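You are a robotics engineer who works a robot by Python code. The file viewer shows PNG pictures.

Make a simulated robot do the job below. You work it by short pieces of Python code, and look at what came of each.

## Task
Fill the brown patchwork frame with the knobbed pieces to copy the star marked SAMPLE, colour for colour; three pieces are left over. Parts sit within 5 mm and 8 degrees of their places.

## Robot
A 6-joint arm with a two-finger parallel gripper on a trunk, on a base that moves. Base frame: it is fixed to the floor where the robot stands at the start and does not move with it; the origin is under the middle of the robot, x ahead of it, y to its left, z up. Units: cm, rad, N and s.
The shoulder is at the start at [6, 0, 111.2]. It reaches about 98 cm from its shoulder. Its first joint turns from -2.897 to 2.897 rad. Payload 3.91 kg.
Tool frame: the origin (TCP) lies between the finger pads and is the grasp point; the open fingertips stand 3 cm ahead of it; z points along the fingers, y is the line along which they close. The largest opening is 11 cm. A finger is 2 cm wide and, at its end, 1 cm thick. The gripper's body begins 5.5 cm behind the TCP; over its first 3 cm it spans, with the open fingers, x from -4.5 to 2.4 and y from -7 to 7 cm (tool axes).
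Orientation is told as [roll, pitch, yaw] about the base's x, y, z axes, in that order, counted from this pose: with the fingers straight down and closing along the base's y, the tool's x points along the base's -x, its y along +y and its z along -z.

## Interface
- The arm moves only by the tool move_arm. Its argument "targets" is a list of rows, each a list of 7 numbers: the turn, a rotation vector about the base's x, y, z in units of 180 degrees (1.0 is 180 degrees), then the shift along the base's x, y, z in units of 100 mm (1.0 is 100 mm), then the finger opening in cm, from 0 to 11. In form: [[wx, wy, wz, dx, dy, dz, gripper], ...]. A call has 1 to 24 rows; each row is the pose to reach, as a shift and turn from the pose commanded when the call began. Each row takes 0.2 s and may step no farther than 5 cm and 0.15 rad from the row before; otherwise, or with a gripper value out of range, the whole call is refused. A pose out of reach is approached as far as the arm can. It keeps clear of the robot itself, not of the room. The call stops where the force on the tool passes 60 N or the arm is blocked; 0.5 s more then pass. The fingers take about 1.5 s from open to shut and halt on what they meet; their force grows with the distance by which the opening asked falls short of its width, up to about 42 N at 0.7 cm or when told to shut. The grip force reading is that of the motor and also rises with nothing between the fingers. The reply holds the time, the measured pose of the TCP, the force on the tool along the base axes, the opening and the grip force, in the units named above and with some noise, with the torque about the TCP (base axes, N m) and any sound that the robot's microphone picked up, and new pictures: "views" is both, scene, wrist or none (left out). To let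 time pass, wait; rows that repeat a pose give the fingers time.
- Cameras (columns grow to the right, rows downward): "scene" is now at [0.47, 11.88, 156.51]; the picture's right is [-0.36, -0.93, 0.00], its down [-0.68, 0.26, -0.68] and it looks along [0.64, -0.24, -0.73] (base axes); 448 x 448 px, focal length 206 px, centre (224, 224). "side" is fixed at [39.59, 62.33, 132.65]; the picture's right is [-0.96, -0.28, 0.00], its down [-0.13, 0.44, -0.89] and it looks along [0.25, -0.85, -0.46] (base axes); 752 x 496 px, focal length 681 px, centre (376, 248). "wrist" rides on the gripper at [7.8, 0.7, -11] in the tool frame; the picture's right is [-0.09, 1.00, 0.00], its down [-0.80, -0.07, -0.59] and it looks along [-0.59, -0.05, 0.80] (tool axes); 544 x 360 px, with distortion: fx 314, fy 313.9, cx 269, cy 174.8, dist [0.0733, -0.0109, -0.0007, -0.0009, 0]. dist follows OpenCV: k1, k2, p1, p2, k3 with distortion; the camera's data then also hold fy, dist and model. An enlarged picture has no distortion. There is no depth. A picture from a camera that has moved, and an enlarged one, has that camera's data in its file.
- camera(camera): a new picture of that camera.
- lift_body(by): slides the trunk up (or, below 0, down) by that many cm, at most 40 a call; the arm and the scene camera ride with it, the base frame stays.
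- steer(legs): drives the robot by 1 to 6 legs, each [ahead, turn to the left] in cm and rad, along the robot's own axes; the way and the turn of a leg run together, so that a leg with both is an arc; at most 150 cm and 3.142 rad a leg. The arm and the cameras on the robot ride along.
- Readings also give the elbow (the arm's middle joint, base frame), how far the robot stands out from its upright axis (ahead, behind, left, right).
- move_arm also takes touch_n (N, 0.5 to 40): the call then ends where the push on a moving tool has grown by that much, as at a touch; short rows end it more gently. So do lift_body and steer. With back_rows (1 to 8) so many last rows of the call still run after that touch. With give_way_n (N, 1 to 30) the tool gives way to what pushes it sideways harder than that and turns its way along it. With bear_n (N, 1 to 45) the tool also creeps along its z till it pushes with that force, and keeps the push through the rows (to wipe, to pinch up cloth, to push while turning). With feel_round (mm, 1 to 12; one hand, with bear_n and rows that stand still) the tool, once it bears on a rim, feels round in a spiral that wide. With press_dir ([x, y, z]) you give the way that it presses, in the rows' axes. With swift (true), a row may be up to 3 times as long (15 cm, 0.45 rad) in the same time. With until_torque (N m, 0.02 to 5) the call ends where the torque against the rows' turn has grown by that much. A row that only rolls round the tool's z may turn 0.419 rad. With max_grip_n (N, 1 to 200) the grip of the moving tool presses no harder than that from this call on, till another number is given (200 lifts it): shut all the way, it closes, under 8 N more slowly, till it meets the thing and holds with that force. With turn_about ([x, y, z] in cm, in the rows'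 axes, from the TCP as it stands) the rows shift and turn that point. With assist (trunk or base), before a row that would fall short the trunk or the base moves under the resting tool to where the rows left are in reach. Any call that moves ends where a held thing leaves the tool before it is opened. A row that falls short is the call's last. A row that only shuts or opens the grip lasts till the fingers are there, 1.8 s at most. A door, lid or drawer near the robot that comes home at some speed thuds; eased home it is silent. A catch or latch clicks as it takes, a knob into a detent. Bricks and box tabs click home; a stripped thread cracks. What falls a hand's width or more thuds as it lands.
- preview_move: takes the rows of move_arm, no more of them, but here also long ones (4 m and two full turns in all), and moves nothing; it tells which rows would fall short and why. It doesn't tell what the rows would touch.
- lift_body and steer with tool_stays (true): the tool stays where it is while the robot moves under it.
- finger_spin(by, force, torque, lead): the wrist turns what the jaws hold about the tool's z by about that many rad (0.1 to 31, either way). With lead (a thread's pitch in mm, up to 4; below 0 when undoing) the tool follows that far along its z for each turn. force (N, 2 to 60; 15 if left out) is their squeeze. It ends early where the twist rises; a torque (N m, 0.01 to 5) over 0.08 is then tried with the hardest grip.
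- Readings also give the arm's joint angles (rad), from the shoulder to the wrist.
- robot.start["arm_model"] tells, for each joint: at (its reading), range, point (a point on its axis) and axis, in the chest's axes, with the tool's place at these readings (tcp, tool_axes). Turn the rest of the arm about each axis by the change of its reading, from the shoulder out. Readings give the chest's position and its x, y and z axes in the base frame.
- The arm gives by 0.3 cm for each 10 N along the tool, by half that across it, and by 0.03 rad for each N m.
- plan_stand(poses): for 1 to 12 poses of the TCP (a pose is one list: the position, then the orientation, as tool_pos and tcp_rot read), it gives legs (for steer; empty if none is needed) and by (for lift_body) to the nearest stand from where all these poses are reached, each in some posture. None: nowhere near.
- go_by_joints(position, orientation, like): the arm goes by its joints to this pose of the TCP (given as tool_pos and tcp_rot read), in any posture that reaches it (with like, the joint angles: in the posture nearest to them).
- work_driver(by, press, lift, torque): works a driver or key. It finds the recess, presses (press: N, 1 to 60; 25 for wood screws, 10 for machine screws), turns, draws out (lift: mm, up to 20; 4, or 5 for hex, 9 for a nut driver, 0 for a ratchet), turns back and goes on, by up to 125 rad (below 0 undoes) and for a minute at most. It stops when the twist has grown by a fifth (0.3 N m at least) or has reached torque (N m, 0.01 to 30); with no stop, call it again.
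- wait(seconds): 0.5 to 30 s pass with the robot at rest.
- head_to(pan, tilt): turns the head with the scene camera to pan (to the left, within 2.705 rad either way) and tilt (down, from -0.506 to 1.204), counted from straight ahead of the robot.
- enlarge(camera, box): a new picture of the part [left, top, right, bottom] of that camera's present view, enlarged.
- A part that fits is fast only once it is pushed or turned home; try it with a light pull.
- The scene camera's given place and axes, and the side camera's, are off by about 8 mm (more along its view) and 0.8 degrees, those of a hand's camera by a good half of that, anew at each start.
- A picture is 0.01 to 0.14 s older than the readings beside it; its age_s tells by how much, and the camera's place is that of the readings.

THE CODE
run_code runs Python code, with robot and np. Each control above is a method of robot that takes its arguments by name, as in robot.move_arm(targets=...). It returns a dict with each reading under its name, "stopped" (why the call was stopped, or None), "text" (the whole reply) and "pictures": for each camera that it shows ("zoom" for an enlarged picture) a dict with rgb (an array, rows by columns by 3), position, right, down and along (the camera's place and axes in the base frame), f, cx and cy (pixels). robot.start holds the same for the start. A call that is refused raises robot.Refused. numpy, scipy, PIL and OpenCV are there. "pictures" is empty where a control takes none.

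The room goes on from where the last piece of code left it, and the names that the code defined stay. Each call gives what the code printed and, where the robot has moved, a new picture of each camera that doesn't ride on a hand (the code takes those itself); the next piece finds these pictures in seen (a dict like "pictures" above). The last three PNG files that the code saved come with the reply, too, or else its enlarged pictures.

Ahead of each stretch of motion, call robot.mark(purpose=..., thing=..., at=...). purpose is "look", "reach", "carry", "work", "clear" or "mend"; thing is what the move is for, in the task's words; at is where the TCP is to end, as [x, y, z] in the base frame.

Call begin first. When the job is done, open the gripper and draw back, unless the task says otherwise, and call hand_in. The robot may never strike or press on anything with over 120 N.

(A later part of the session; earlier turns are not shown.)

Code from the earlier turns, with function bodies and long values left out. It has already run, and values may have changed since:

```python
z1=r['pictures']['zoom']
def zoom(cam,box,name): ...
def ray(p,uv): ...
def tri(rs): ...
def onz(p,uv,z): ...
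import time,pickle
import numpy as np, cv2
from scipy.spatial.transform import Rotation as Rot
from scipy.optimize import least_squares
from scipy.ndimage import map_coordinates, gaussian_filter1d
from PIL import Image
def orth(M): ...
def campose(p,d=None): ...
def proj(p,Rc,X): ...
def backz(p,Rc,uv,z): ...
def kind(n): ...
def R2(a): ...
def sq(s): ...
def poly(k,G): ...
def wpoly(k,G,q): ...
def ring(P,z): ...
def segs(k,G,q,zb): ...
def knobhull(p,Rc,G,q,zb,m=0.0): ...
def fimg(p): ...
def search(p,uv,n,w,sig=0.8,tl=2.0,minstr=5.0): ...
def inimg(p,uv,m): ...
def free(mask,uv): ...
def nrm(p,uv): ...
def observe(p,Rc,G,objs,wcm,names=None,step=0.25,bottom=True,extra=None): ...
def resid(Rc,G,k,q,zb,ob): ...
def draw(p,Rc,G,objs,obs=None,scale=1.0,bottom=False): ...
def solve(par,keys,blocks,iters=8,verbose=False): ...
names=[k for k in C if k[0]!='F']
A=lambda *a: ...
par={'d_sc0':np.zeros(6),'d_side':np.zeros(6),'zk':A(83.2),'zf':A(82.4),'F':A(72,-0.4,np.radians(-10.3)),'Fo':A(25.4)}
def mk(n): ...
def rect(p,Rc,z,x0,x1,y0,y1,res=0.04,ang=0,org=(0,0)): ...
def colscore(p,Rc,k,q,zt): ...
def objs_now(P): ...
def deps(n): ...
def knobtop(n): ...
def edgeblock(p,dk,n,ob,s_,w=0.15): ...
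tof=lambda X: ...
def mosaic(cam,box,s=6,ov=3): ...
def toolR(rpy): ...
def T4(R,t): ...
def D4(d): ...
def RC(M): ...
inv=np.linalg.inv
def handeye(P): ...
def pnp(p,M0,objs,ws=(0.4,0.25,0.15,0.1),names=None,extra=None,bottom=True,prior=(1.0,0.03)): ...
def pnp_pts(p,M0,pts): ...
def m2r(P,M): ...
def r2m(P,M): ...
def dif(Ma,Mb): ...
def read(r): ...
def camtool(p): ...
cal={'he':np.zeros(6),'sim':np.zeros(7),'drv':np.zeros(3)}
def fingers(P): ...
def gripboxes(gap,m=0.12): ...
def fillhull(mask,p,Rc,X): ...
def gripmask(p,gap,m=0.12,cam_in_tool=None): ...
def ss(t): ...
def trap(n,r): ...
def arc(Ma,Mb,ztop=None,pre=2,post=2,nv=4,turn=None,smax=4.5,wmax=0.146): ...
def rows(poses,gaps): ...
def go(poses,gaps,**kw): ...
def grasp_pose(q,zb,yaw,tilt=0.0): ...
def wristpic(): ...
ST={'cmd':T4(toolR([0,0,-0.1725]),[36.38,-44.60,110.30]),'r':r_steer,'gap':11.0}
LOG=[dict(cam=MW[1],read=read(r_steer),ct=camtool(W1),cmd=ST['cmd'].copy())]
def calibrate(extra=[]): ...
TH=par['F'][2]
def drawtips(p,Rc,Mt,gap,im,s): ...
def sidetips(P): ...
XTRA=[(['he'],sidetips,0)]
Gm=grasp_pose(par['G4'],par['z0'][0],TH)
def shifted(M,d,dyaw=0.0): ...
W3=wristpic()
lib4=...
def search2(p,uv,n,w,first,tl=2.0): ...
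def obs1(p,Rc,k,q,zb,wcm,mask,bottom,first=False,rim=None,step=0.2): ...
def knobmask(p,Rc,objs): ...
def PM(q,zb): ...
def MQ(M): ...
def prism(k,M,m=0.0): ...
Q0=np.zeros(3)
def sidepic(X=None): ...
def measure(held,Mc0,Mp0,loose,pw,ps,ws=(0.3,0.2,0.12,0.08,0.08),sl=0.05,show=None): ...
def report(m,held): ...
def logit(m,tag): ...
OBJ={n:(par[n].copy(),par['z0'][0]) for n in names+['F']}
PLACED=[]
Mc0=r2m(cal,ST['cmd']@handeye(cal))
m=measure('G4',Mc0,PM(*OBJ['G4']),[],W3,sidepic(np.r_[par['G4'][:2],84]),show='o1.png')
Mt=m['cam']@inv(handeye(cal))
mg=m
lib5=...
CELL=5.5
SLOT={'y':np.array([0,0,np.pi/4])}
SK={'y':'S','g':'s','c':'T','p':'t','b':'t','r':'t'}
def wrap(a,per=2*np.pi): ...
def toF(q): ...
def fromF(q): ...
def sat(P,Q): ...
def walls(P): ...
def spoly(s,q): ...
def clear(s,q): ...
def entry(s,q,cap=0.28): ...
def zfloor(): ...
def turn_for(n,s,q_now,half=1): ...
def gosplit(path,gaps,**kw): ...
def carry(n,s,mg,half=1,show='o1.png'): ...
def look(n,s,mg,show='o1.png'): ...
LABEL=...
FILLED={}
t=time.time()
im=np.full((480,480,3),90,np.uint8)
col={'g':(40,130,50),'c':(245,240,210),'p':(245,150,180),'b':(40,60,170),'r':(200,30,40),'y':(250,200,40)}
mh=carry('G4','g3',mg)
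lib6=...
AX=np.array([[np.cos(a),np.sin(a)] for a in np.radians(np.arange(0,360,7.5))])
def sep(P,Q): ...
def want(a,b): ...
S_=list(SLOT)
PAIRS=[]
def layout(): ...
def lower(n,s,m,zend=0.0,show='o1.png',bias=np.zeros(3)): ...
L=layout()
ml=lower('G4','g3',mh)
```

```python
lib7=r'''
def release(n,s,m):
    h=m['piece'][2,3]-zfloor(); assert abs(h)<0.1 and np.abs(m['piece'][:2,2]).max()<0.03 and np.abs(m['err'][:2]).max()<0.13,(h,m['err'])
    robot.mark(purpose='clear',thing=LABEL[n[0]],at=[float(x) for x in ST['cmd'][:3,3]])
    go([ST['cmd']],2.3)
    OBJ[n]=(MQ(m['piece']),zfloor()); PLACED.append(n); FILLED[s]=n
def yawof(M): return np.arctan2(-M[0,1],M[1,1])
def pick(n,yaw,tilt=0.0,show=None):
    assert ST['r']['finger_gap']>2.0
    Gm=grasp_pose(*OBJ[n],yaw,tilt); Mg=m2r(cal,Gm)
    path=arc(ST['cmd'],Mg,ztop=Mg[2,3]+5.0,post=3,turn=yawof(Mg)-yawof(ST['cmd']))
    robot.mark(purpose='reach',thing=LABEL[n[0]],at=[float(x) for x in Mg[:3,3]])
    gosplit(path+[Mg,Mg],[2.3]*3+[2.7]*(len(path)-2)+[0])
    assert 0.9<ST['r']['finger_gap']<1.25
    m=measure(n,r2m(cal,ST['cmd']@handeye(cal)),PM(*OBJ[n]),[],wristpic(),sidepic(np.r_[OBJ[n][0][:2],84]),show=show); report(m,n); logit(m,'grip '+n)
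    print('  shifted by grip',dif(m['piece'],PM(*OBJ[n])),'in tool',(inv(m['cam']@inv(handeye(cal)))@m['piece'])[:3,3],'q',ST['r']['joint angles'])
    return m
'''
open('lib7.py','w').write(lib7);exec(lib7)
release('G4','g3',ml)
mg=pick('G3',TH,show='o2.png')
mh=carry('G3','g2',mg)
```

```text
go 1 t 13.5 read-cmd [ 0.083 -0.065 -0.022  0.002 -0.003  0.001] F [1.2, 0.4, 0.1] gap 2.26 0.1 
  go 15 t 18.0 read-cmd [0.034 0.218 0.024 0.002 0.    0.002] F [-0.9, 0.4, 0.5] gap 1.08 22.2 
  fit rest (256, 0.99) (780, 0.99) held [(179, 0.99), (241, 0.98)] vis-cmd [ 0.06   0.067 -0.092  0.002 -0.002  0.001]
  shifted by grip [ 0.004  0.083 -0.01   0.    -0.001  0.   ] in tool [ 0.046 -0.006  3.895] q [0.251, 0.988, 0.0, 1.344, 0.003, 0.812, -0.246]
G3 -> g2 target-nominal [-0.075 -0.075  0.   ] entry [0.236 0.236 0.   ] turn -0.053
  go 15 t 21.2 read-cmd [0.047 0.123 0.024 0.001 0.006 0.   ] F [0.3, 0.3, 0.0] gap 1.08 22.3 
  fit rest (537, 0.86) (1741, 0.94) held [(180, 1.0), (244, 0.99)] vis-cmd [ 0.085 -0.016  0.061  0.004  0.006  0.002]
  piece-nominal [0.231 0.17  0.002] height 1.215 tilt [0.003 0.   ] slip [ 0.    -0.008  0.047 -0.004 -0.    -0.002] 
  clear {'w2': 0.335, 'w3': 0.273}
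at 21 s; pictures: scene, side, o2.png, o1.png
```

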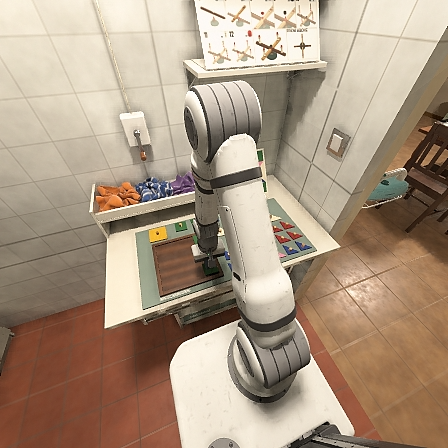

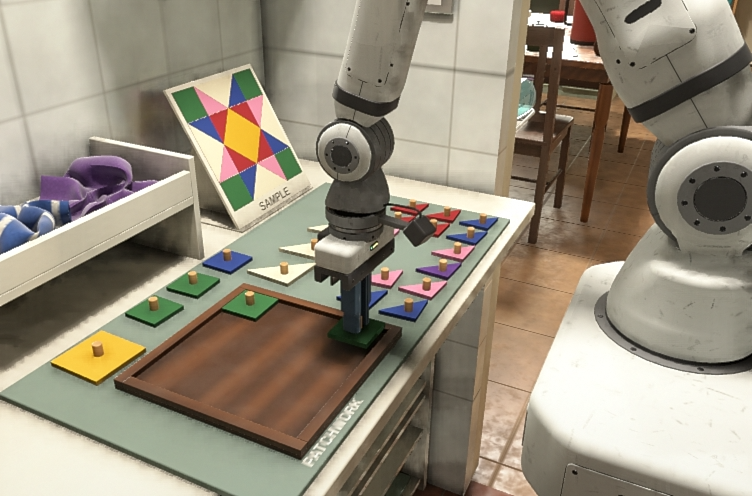

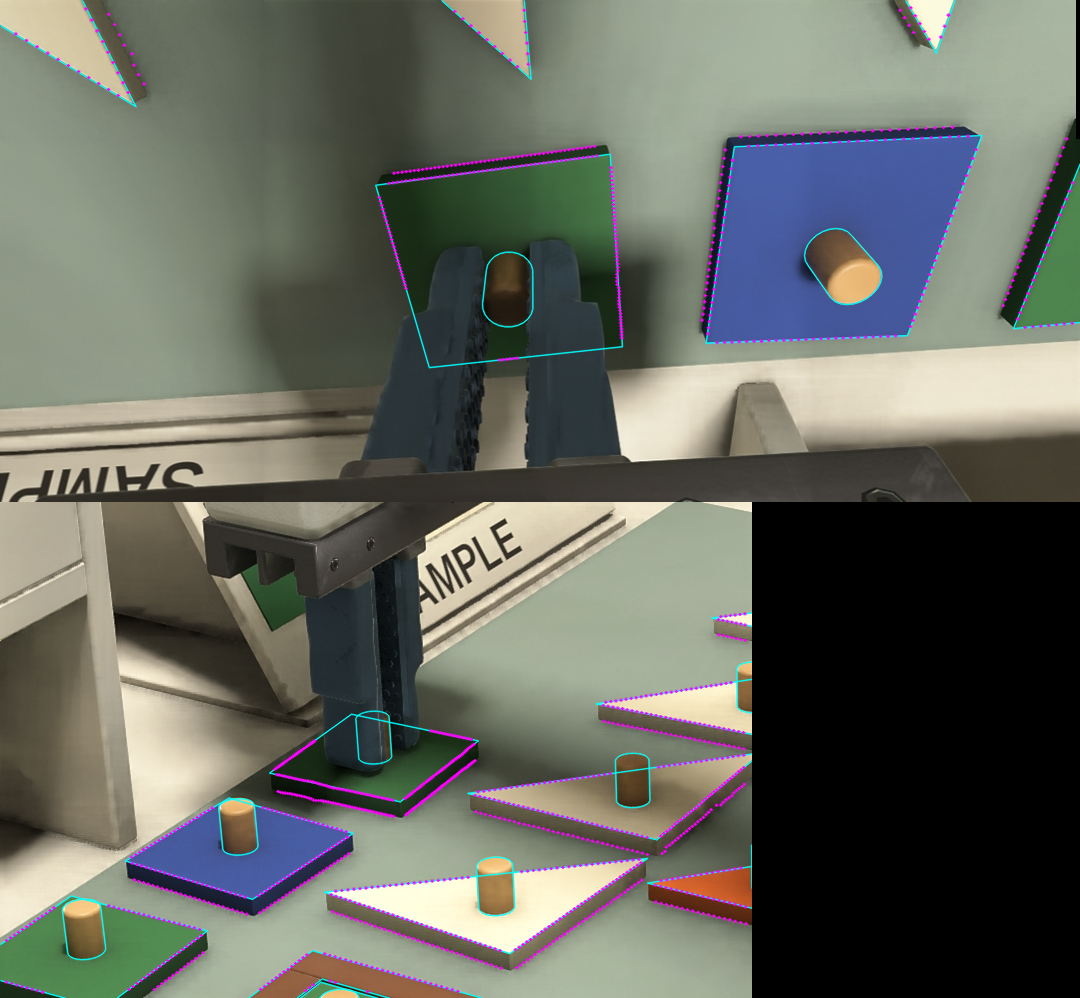

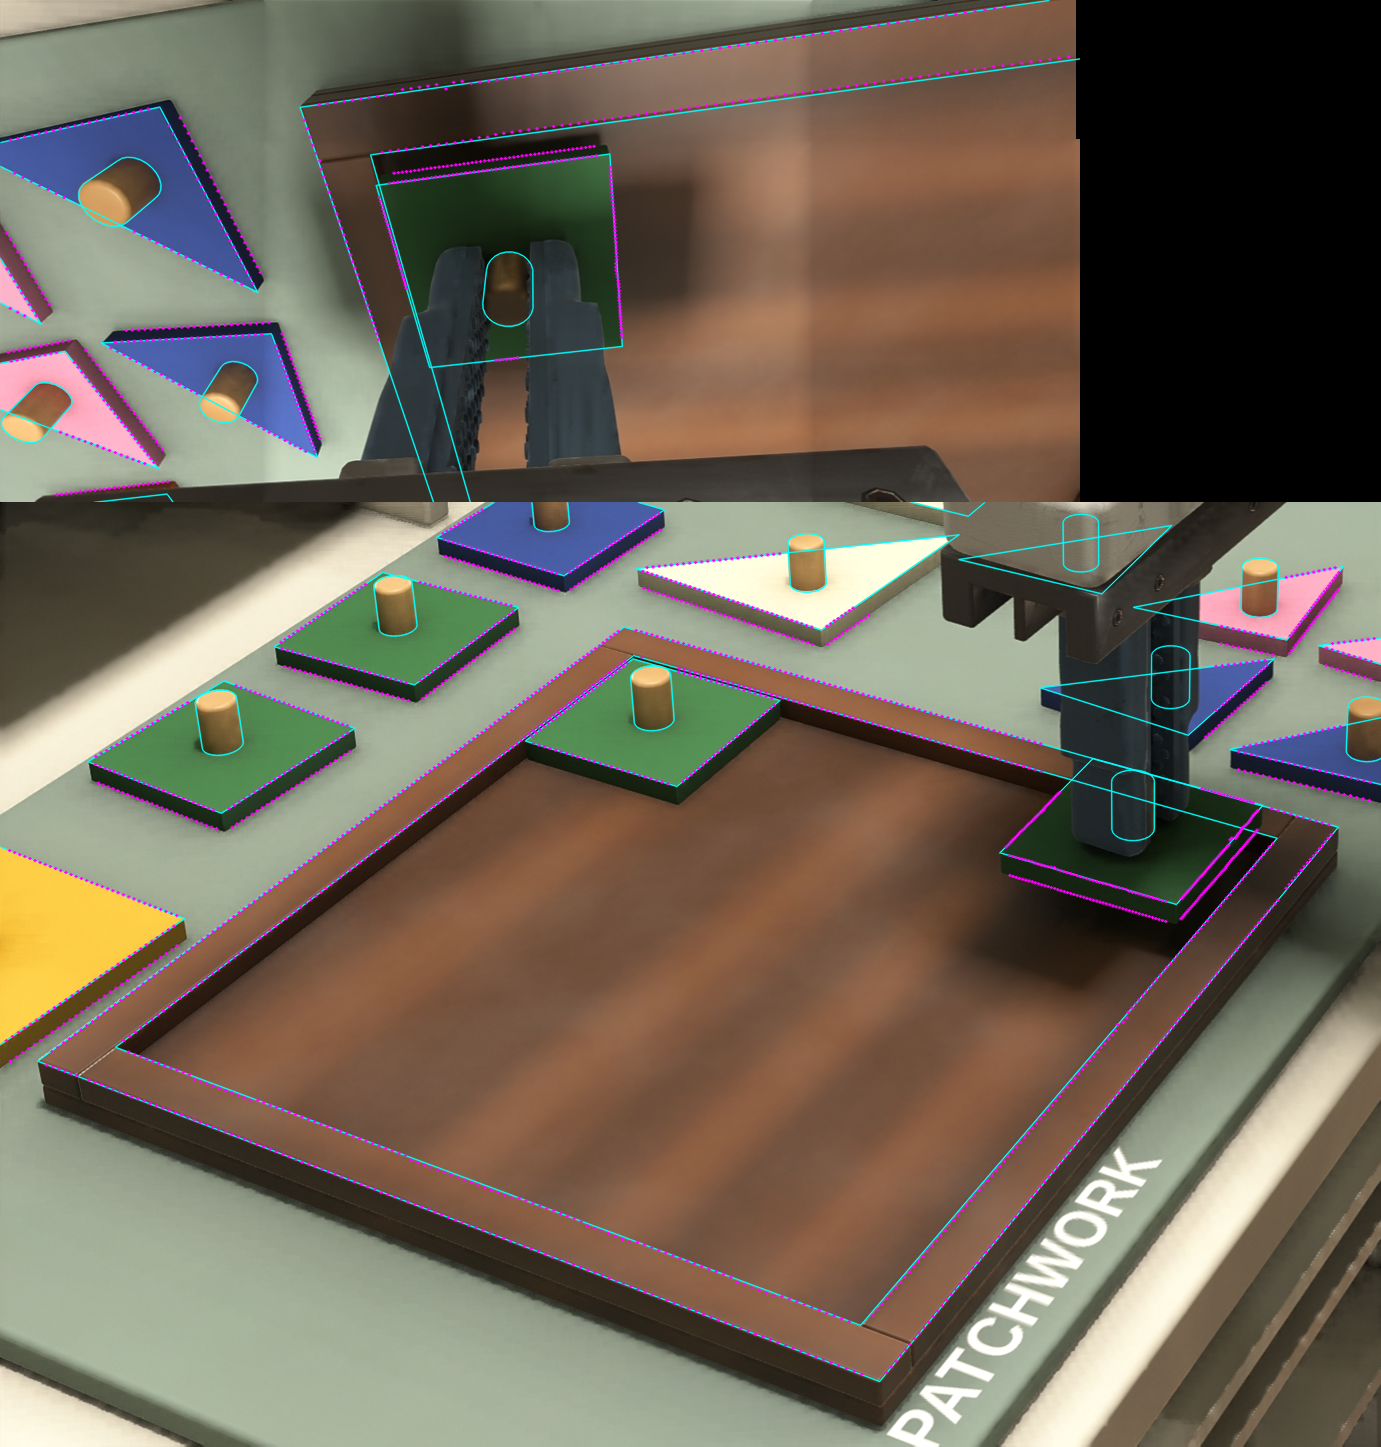

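```python
ml=lower('G3','g2',mh,show=None)
release('G3','g2',ml)
mg=pick('G2',TH,tilt=0.15,show='o2.png')
zoom('side',[90,110,390,308],'o3')
mh=carry('G2','g1',mg)
```

```text
entry clear {'w2': 0.271, 'w3': 0.271} target clear {'w2': 0.035, 'w3': 0.035}
  go 6 t 22.6 read-cmd [ 0.172  0.05   0.168 -0.001  0.001  0.004] F [0.4, 2.4, -0.1] gap 1.08 22.2 
  fit rest (464, 0.97) (1681, 0.94) held [(130, 0.85), (195, 0.97)] vis-cmd [ 0.036  0.02   0.144  0.    -0.002  0.003]
  piece-nominal [-0.14  -0.062 -0.   ] height 0.113 tilt [-0.004  0.016] slip [-0.008 -0.01  -0.048 -0.003 -0.01  -0.006] 
  clear {'w2': -0.031, 'w3': 0.047}
  error to target [-0.065  0.013 -0.   ]
Traceback (most recent call last):
  File "code22", line 3, in <module>
    release('G3','g2',ml)
    ~~~~~~~^^^^^^^^^^^^^^
AssertionError: (np.float64(0.11342090122094817), array([-0.065,  0.013, -0.   ]))
at 23 s; pictures: scene, side, 152_zoom.png, 153_zoom.png, 154_zoom.png
```

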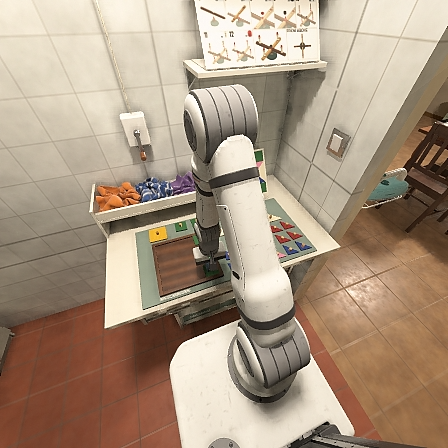

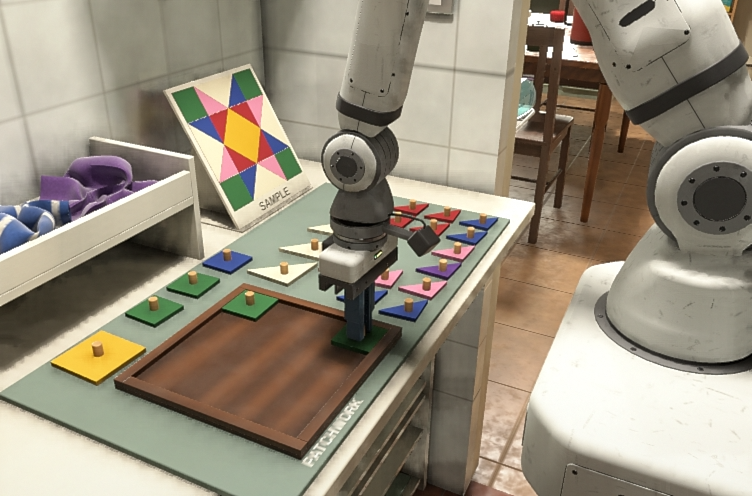

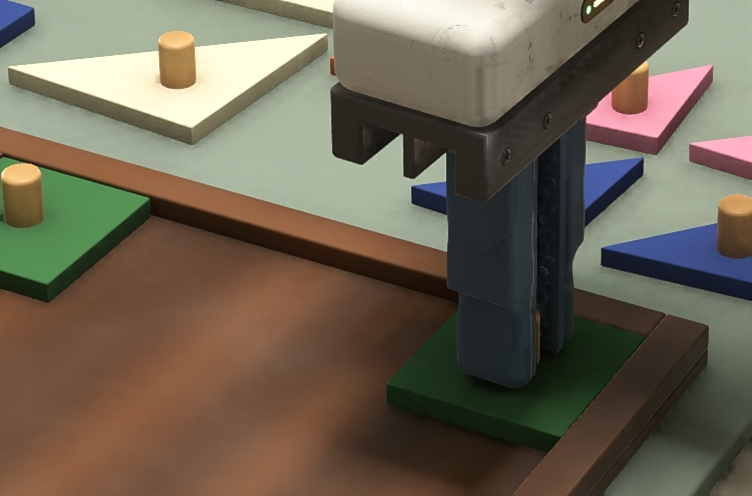

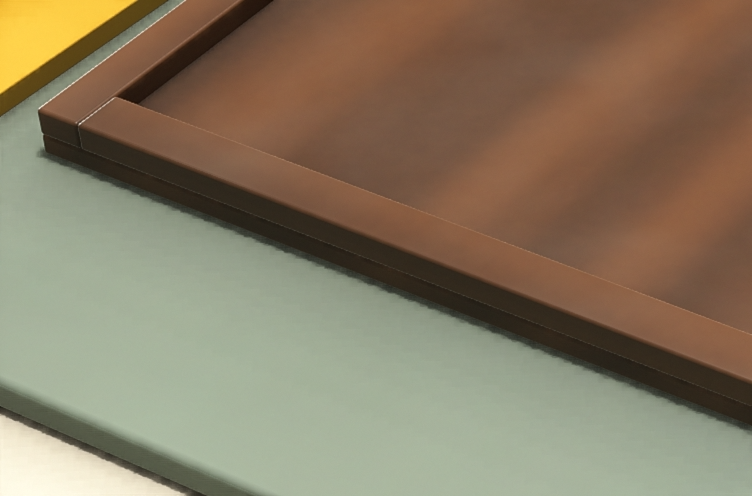

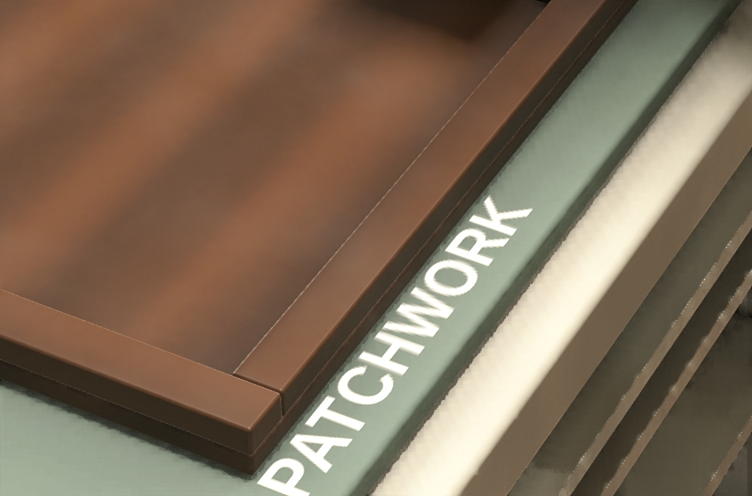

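```python
lib4=lib4.replace("def obs1(p,Rc,k,q,zb,wcm,mask,bottom,first=False,rim=None,step=0.2):","def obs1(p,Rc,k,q,zb,wcm,mask,bottom,first=False,rim=None,step=0.2,Mp=None):")
lib4=lib4.replace("        if len(X)<2: continue\n","        if Mp is not None and len(X): X=X[~hidden(X@Mp[:3,:3].T+Mp[:3,3],Mp[:3,:3]@c+Mp[:3,3])]\n        if len(X)<2: continue\n")
lib4=lib4.replace("{held:(Q0,0.)}),True,step=0.1)","{held:(Q0,0.)}),True,first=sunk,step=0.1,Mp=Mp if sunk else None)")
lib4=lib4.replace("    for w in ws:\n        sig=","    sunk=bool(held) and np.abs(toF(MQ(Mp0))[:2]).max()<11 and Mp0[2,3]<zr\n    for w in ws:\n        sig=")
lib4=lib4.replace("        for n in loose: bl.append","        if held and inhand is not None: bl.append((['p','c'],lambda Q:dif(inv(Mc0@D4(Q['c']))@Mp0@D4(Q['p']),inhand)/np.repeat([0.02,0.003],3),1))\n        for n in loose: bl.append")
lib4=lib4.replace("sl=0.05,show=None):","sl=0.05,show=None,inhand=None):")
lib4+=r'''
def hidden(X,c):
    zr=zfloor()+par['Fh'][0]; zp=zfloor()+par['th'][0]; f=OBJ['F'][0]; out=np.zeros(len(X),bool)
    at=lambda z:(X+(c-X)*((z-X[:,2])/(c[2]-X[:,2]))[:,None])[:,:2]
    Y=(at(zr)-f[:2])@R2(f[2]); Y0=(X[:,:2]-f[:2])@R2(f[2])
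    out|=((np.abs(Y)>par['Fi'][0]/2-0.06)&(np.abs(Y)>np.abs(Y0)+0.01)).any(1)&(X[:,2]<zr)
    for n in PLACED:
        U=wpoly(kind(n),par,OBJ[n][0]); t=np.roll(U,-1,0)-U; nn=np.c_[t[:,1],-t[:,0]]/np.linalg.norm(t,axis=1)[:,None]
        for a in (0.5,1): out|=((at(X[:,2]+a*(zp-X[:,2]))@nn.T-(U*nn).sum(1)).max(1)<0.12)&(X[:,2]<zp-0.2)
    return out
'''
open('lib4.py','w').write(lib4);exec(lib4)
def look(n,s,mg,show='o1.png'):
    Mc0=r2m(cal,ST['cmd']@handeye(cal)); ih=inv(mg['cam'])@mg['piece']
    m=measure(n,Mc0,Mc0@ih,['F']+PLACED,wristpic(),sidepic(),show=show,inhand=ih); report(m,n); logit(m,'over '+n)
    for k in m['moved']: OBJ[k]=(m['Q'][k],OBJ[k][1])
    q=toF(MQ(m['piece'])); d=q-SLOT[s]; d[2]=wrap(d[2],np.pi/2)
    print('  piece-nominal',d,'height',round(m['piece'][2,3]-zfloor(),3),'tilt',m['piece'][:2,2],'slip',dif(inv(m['cam'])@m['piece'],ih),'\n  clear',clear(s,q))
    return m
err=ml['err'];LOG.pop()
ml=look('G3','g2',mh);ml['err']=err
for Lg in LOG: print(Lg.get('tag'),dif(m2r(cal,Lg['cam'])@inv(handeye(cal)),Lg['cmd']),dif(Lg['ct'],Lg['cmd']),dif(Lg['read'],Lg['cmd'])[:3])
```

```text
fit rest (465, 0.97) (1681, 0.94) held [(131, 1.0), (194, 0.86)] vis-cmd [ 0.037  0.012  0.119 -0.001 -0.002  0.003]
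  piece-nominal [-0.096 -0.074  0.001] height 0.071 tilt [-0.001  0.005] slip [-0.002  0.009 -0.012  0.004 -0.002 -0.   ] 
  clear {'w2': 0.011, 'w3': 0.033}
None [ 0.024  0.006 -0.013 -0.002  0.001 -0.001] [ 0.035  0.008 -0.06   0.    -0.003  0.001] [-0.02 -0.01 -0.05]
None [ 0.01  -0.053 -0.031 -0.002 -0.     0.005] [ 0.005 -0.08   0.047 -0.003 -0.001  0.002] [ 0.002 -0.066 -0.044]
grip G4 [ 0.056  0.012 -0.01  -0.003  0.     0.004] [ 0.132  0.009  0.009 -0.003  0.001  0.004] [ 0.021  0.068 -0.01 ]
over G4 [-0.029 -0.018  0.041  0.003  0.002 -0.003] [ 0.017  0.083  0.019  0.003  0.003 -0.003] [ 0.058 -0.057  0.047]
over G4 [-0.04   0.026  0.046  0.001 -0.004  0.003] [ 0.031  0.06   0.08   0.002 -0.006  0.003] [-0.057 -0.065  0.058]
grip G3 [ 0.06   0.067 -0.092  0.002 -0.002  0.001] [ 0.024  0.137 -0.042  0.002 -0.002 -0.001] [0.034 0.218 0.024]
over G3 [ 0.085 -0.016  0.061  0.004  0.006  0.002] [ 0.178  0.13   0.108 -0.     0.005 -0.   ] [0.047 0.123 0.024]
over G3 [ 0.037  0.012  0.119 -0.001 -0.002  0.003] [ 0.215  0.138  0.201 -0.006 -0.003  0.001] [0.172 0.05  0.168]
at 23 s; pictures: o1.png
```

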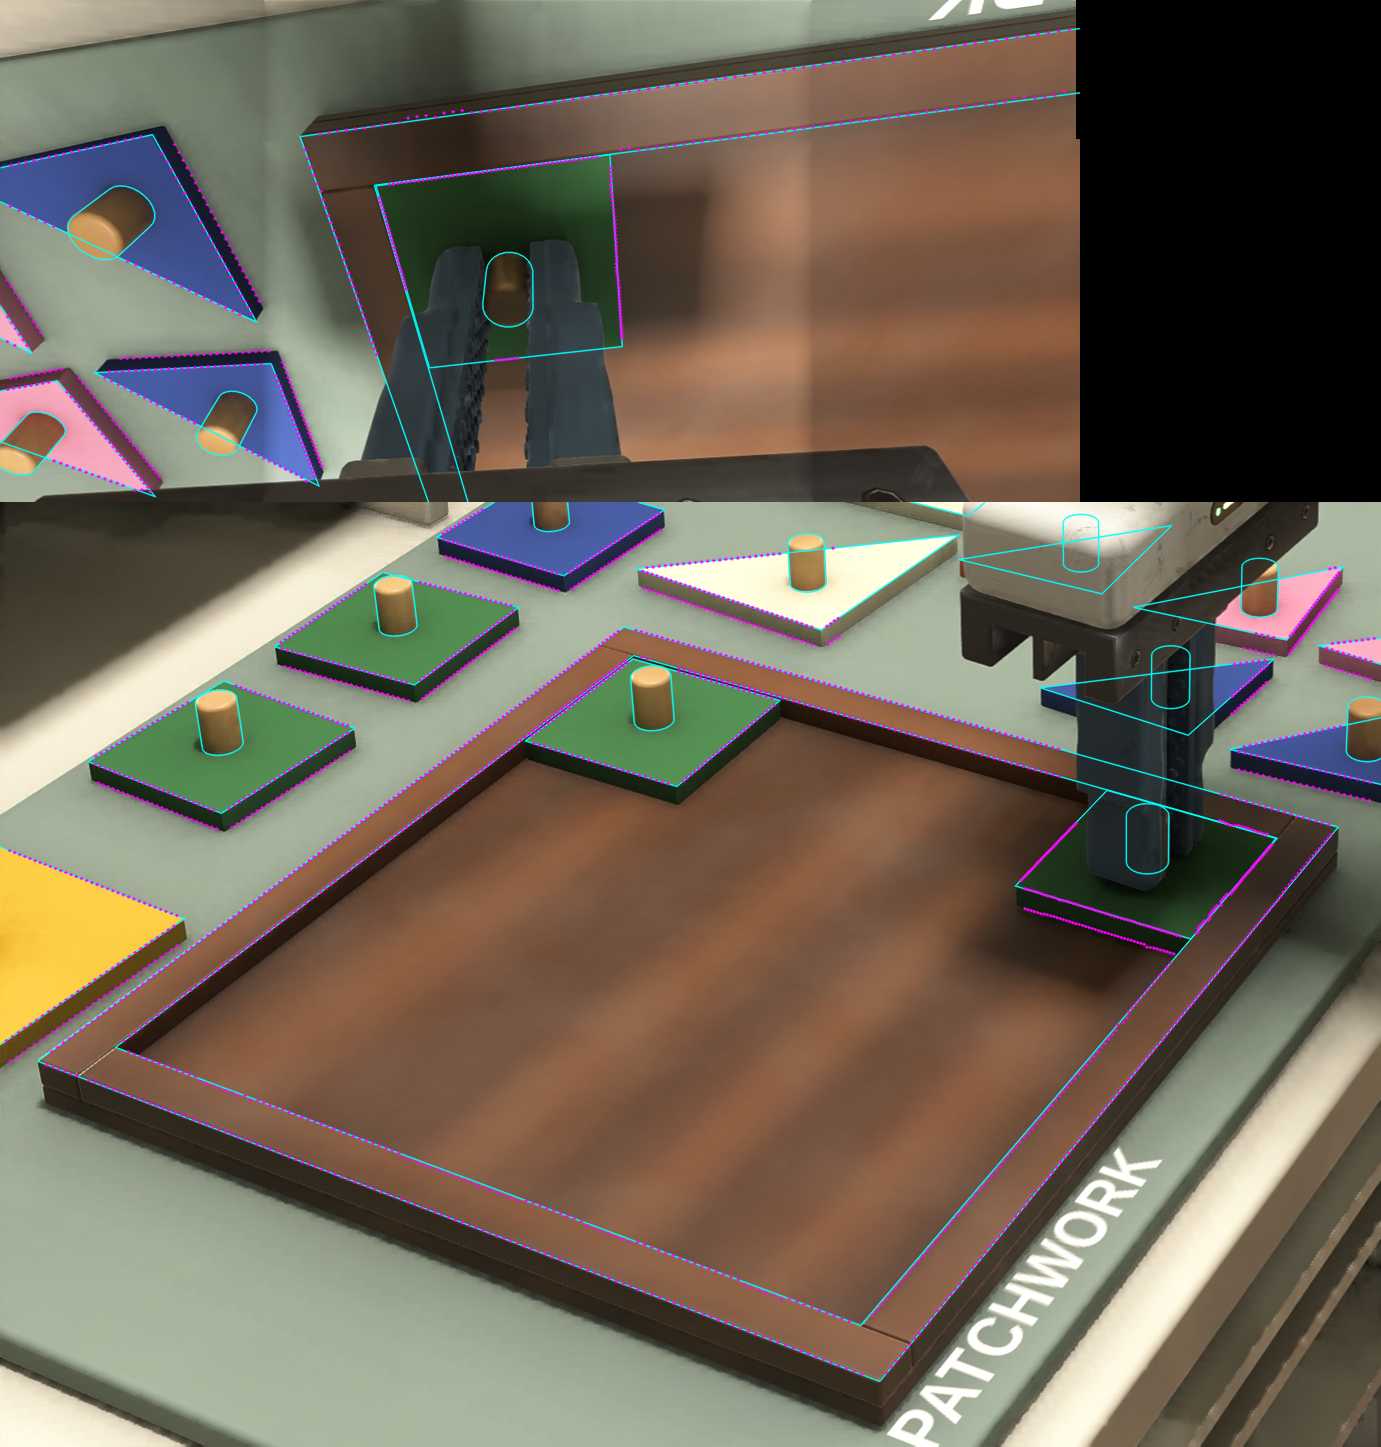

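```python
def viserr(Lg): return dif(m2r(cal,Lg['cam'])@inv(handeye(cal)),Lg['cmd'])
def resync(k=4,gain=0.6):
    e=np.mean([viserr(Lg) for Lg in LOG[-k:]],0)*gain; Rr=Rot.from_rotvec(e[3:]).as_matrix()
    for M in [ST['cmd']]+[Lg['cmd'] for Lg in LOG[-k:]]:
        M[:3,3]+=e[:3]
    return e
def release(n,s,m):
    h=m['piece'][2,3]-zfloor(); assert abs(h)<0.16 and np.abs(m['piece'][:2,2]).max()<0.03 and np.abs(m['err'][:2]).max()<0.13,(h,m['err'])
    M=shifted(ST['cmd'],A(0,0,-h if h>0.05 else 0))
    robot.mark(purpose='clear',thing=LABEL[n[0]],at=[float(x) for x in M[:3,3]])
    go([M,M],[0,2.3]) if h>0.05 else go([M],2.3)
    OBJ[n]=(MQ(m['piece']),zfloor()); PLACED.append(n); FILLED[s]=n
release('G3','g2',ml)
calibrate(XTRA)
for Lg in LOG: print(Lg.get('tag'),viserr(Lg))
print(resync())
mg=pick('G2',TH,tilt=0.15,show='o2.png')
zoom('side',[90,110,390,308],'o3')
mh=carry('G2','g1',mg)
```

```text
go 2 t 23.5 read-cmd [ 0.102  0.    -0.01  -0.001  0.001  0.004] F [0.1, -0.1, -0.3] gap 2.26 0.0 
he [ 0.511 -0.309 -0.15  -0.004  0.001 -0.003] [0.021 0.019 0.029 0.001 0.001 0.001] 
sim [-0.928 -0.188 -0.235  0.001 -0.001 -0.006 -0.002] [0.028 0.027 0.036 0.001 0.001 0.001 0.001]
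None [ 0.022  0.079  0.002 -0.003  0.001 -0.001]
None [ 0.024 -0.03  -0.017 -0.003 -0.     0.005]
grip G4 [ 0.07   0.037  0.003 -0.003  0.001  0.003]
over G4 [ 0.02   0.019  0.068  0.002  0.002 -0.003]
over G4 [ 0.008  0.064  0.072  0.001 -0.004  0.002]
grip G3 [ 0.084  0.091 -0.075  0.001 -0.001  0.   ]
over G3 [0.135 0.042 0.089 0.003 0.006 0.001]
over G3 [ 0.086  0.07   0.148 -0.001 -0.002  0.003]
[ 0.047  0.04   0.035  0.001 -0.     0.001]
  go 16 t 28.0 read-cmd [ 0.04  -0.022 -0.155  0.003  0.004 -0.004] F [0.6, -0.5, 1.2] gap 1.06 22.4 
  fit rest (332, 1.0) (610, 0.99) held [(180, 0.98), (236, 1.0)] vis-cmd [ 0.127  0.    -0.088  0.001  0.002 -0.004]
  shifted by grip [ 0.033  0.019 -0.001  0.001 -0.002 -0.001] in tool [ 0.308 -0.001  3.963] q [0.002, 0.888, 0.0, 1.569, 0.0, 0.536, 0.012]
o3 1706.9 716.7 345.7 (496, 752, 3)
G2 -> g1 target-nominal [-0.075  0.075  0.   ] entry [ 0.236 -0.236  0.   ] turn -0.032
  go 15 t 31.3 read-cmd [ 0.13   0.093 -0.128 -0.001  0.002  0.002] F [-0.2, 0.4, -0.6] gap 1.06 22.5 
  fit rest (275, 0.78) (1105, 0.88) held [(182, 0.98), (235, 0.9)] vis-cmd [ 0.07   0.018 -0.046 -0.001  0.003 -0.   ]
  moved {'G3': array([-0.055,  0.015, -0.004])}
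  piece-nominal [ 0.205 -0.134  0.004] height 1.127 tilt [-0.001  0.001] slip [ 0.002 -0.007  0.018  0.     0.001 -0.   ] 
  clear {'w1': 0.232, 'w2': 0.302}
at 31 s; pictures: scene, side, o2.png, o3.png, o1.png
```

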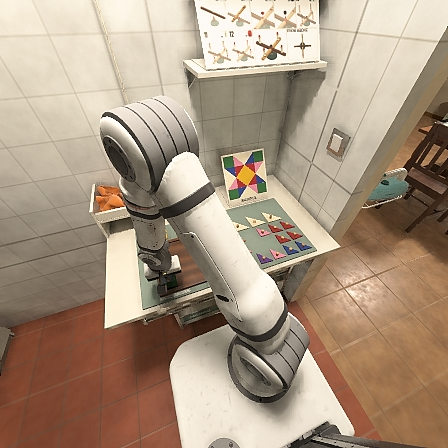

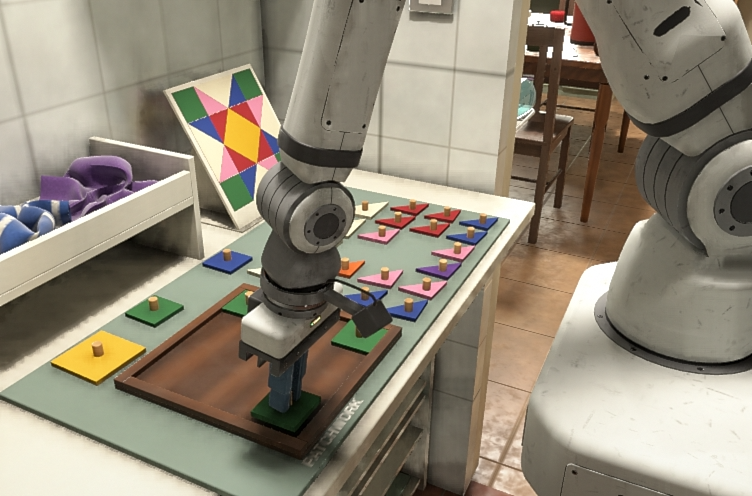

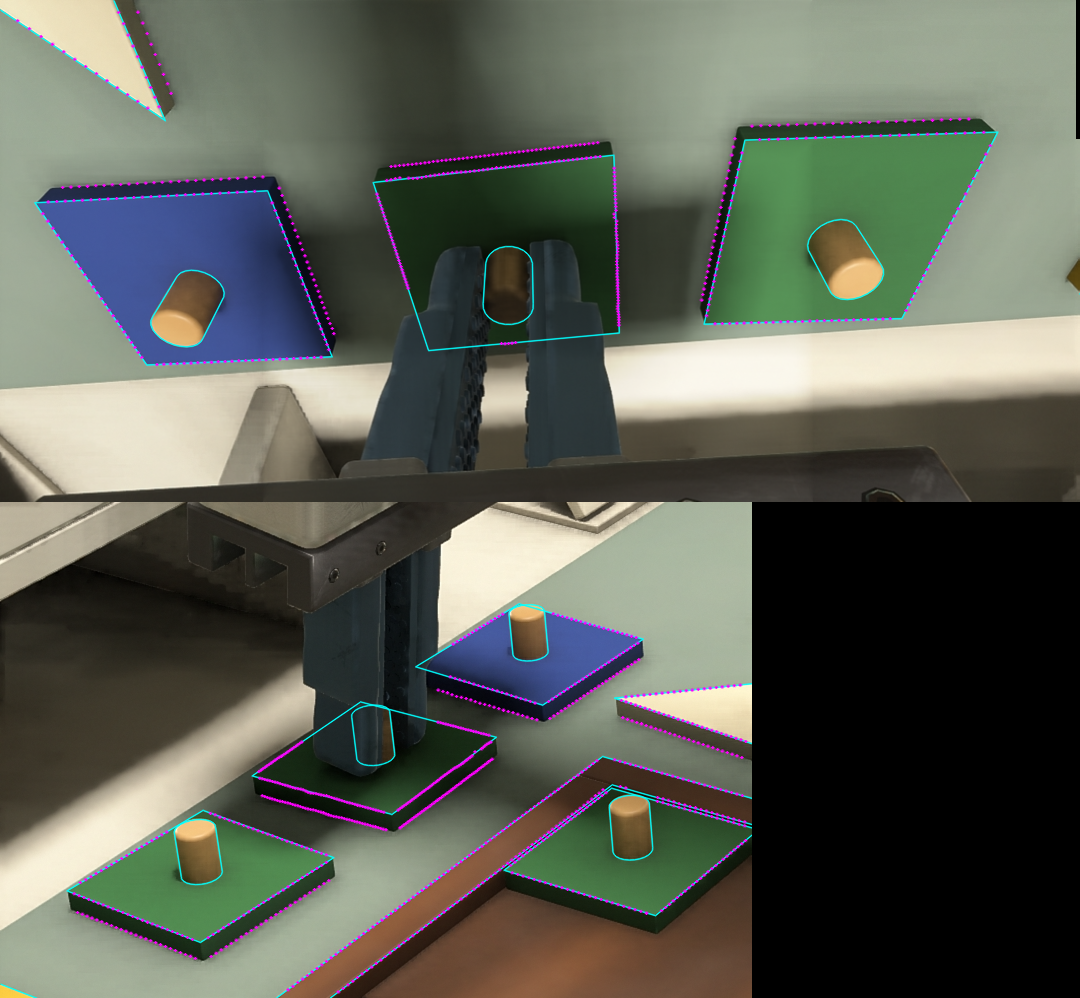

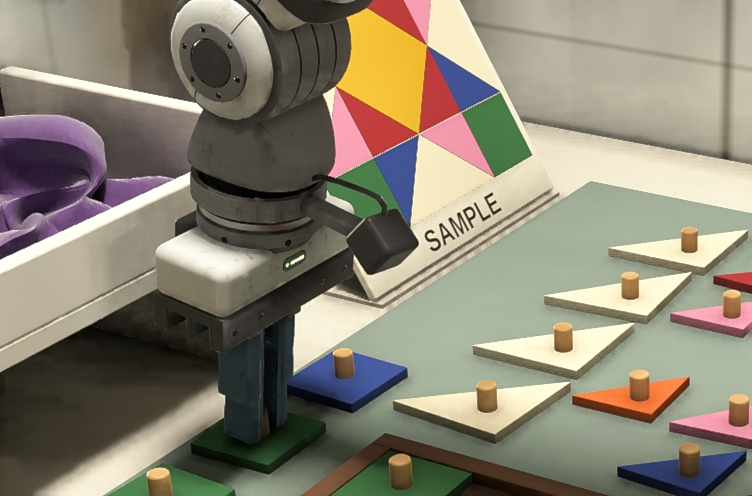

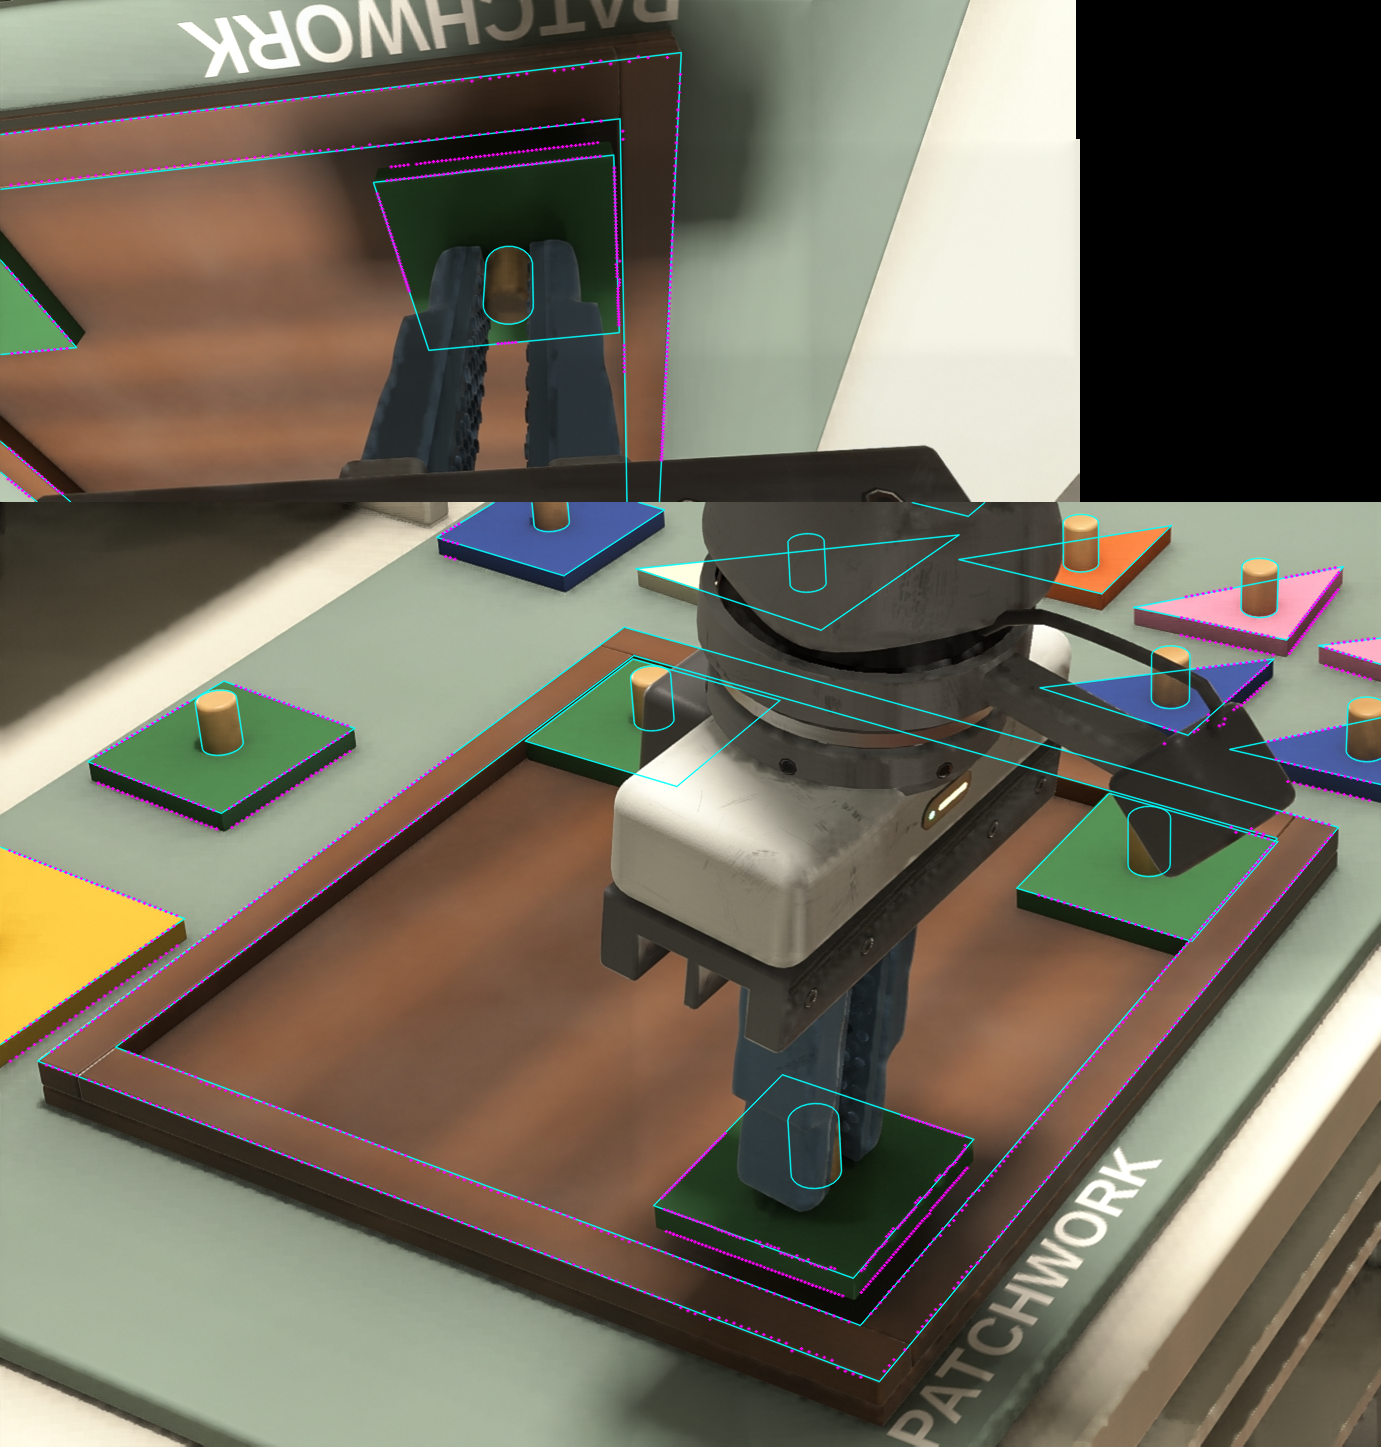

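```python
def gripmask(p,gap,m=0.12,cam_in_tool=None):
    Rc=RC(handeye(cal) if cam_in_tool is None else cam_in_tool); mask=np.zeros(p['rgb'].shape[:2],np.uint8)
    for X in gripboxes(gap,m): fillhull(mask,p,Rc,X)
    if cam_in_tool is not None:
        for x,y,z in [((-2.9,2.9),(-6.8,6.8),(-5.7,-10.3)),((-4.9,-2),(-3.5,3.5),(-6.3,-12)),((3,11),(-1.5,3),(-9.5,-15))]:
            fillhull(mask,p,Rc,np.array([[a,b,c] for a in x for b in y for c in z]))
        an=np.linspace(0,6.28,16); fillhull(mask,p,Rc,np.concatenate([np.c_[r*np.cos(an),r*np.sin(an),np.full(16,z)] for r,z in ((3.8,-10),(6,-20),(6,-30))]))
    return mask
ml=lower('G2','g1',mh,zend=-0.02,show='o2.png')
release('G2','g1',ml);resync()
mg=pick('G1',TH,tilt=0.15)
mh=carry('G1','g0',mg)
```

```text
entry clear {'w1': 0.271, 'w2': 0.271} target clear {'w1': 0.035, 'w2': 0.035}
  go 6 t 32.8 read-cmd [ 0.058  0.067 -0.021 -0.002  0.002 -0.002] F [0.8, -0.2, 0.4] gap 1.06 22.2 
  fit rest (205, 0.66) (1060, 0.9) held [(84, 1.0), (45, 1.0)] vis-cmd [ 0.029 -0.069 -0.049 -0.001  0.004 -0.005]
  moved {'G3': array([-0.001, -0.027, -0.001])}
  piece-nominal [-0.093 -0.025 -0.006] height -0.04 tilt [-0.001 -0.001] slip [-0.007 -0.003  0.018 -0.     0.     0.001] 
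  clear {'w1': 0.119, 'w2': 0.001}
  error to target [-0.018 -0.1   -0.006]
  go 1 t 33.4 read-cmd [ 0.058  0.067 -0.051 -0.002  0.002 -0.002] F [-1.0, 1.2, -0.4] gap 2.27 0.1 
  go 17 t 38.1 read-cmd [ 0.084  0.029  0.086 -0.001  0.001  0.002] F [-1.0, -0.4, 0.0] gap 1.06 22.8 
  fit rest (164, 1.0) (341, 0.99) held [(174, 1.0), (230, 0.95)] vis-cmd [ 0.056 -0.047 -0.053 -0.001  0.001  0.004]
  shifted by grip [ 0.05  -0.048  0.016  0.    -0.002  0.001] in tool [ 0.223 -0.003  3.993] q [-0.131, 0.897, 0.0, 1.55, -0.04, 0.546, 0.169]
G1 -> g0 target-nominal [0.075 0.075 0.   ] entry [-0.236 -0.236  0.   ] turn 0.057
  go 10 t 40.5 read-cmd [ 0.046 -0.064 -0.031 -0.003  0.003 -0.004] F [0.3, 0.5, -0.1] gap 1.06 22.5 
  fit rest (247, 0.96) (1639, 0.96) held [(168, 1.0), (236, 0.97)] vis-cmd [-0.023 -0.088 -0.027  0.002  0.002 -0.002]
  moved {'G3': array([0.037, 0.028, 0.004])}
  piece-nominal [-0.196 -0.25  -0.007] height 1.162 tilt [-0.    -0.004] slip [ 0.002 -0.003 -0.     0.001 -0.     0.001] 
  clear {'w0': 0.287, 'w1': 0.342}
at 41 s; pictures: scene, side, o2.png, o1.png
```

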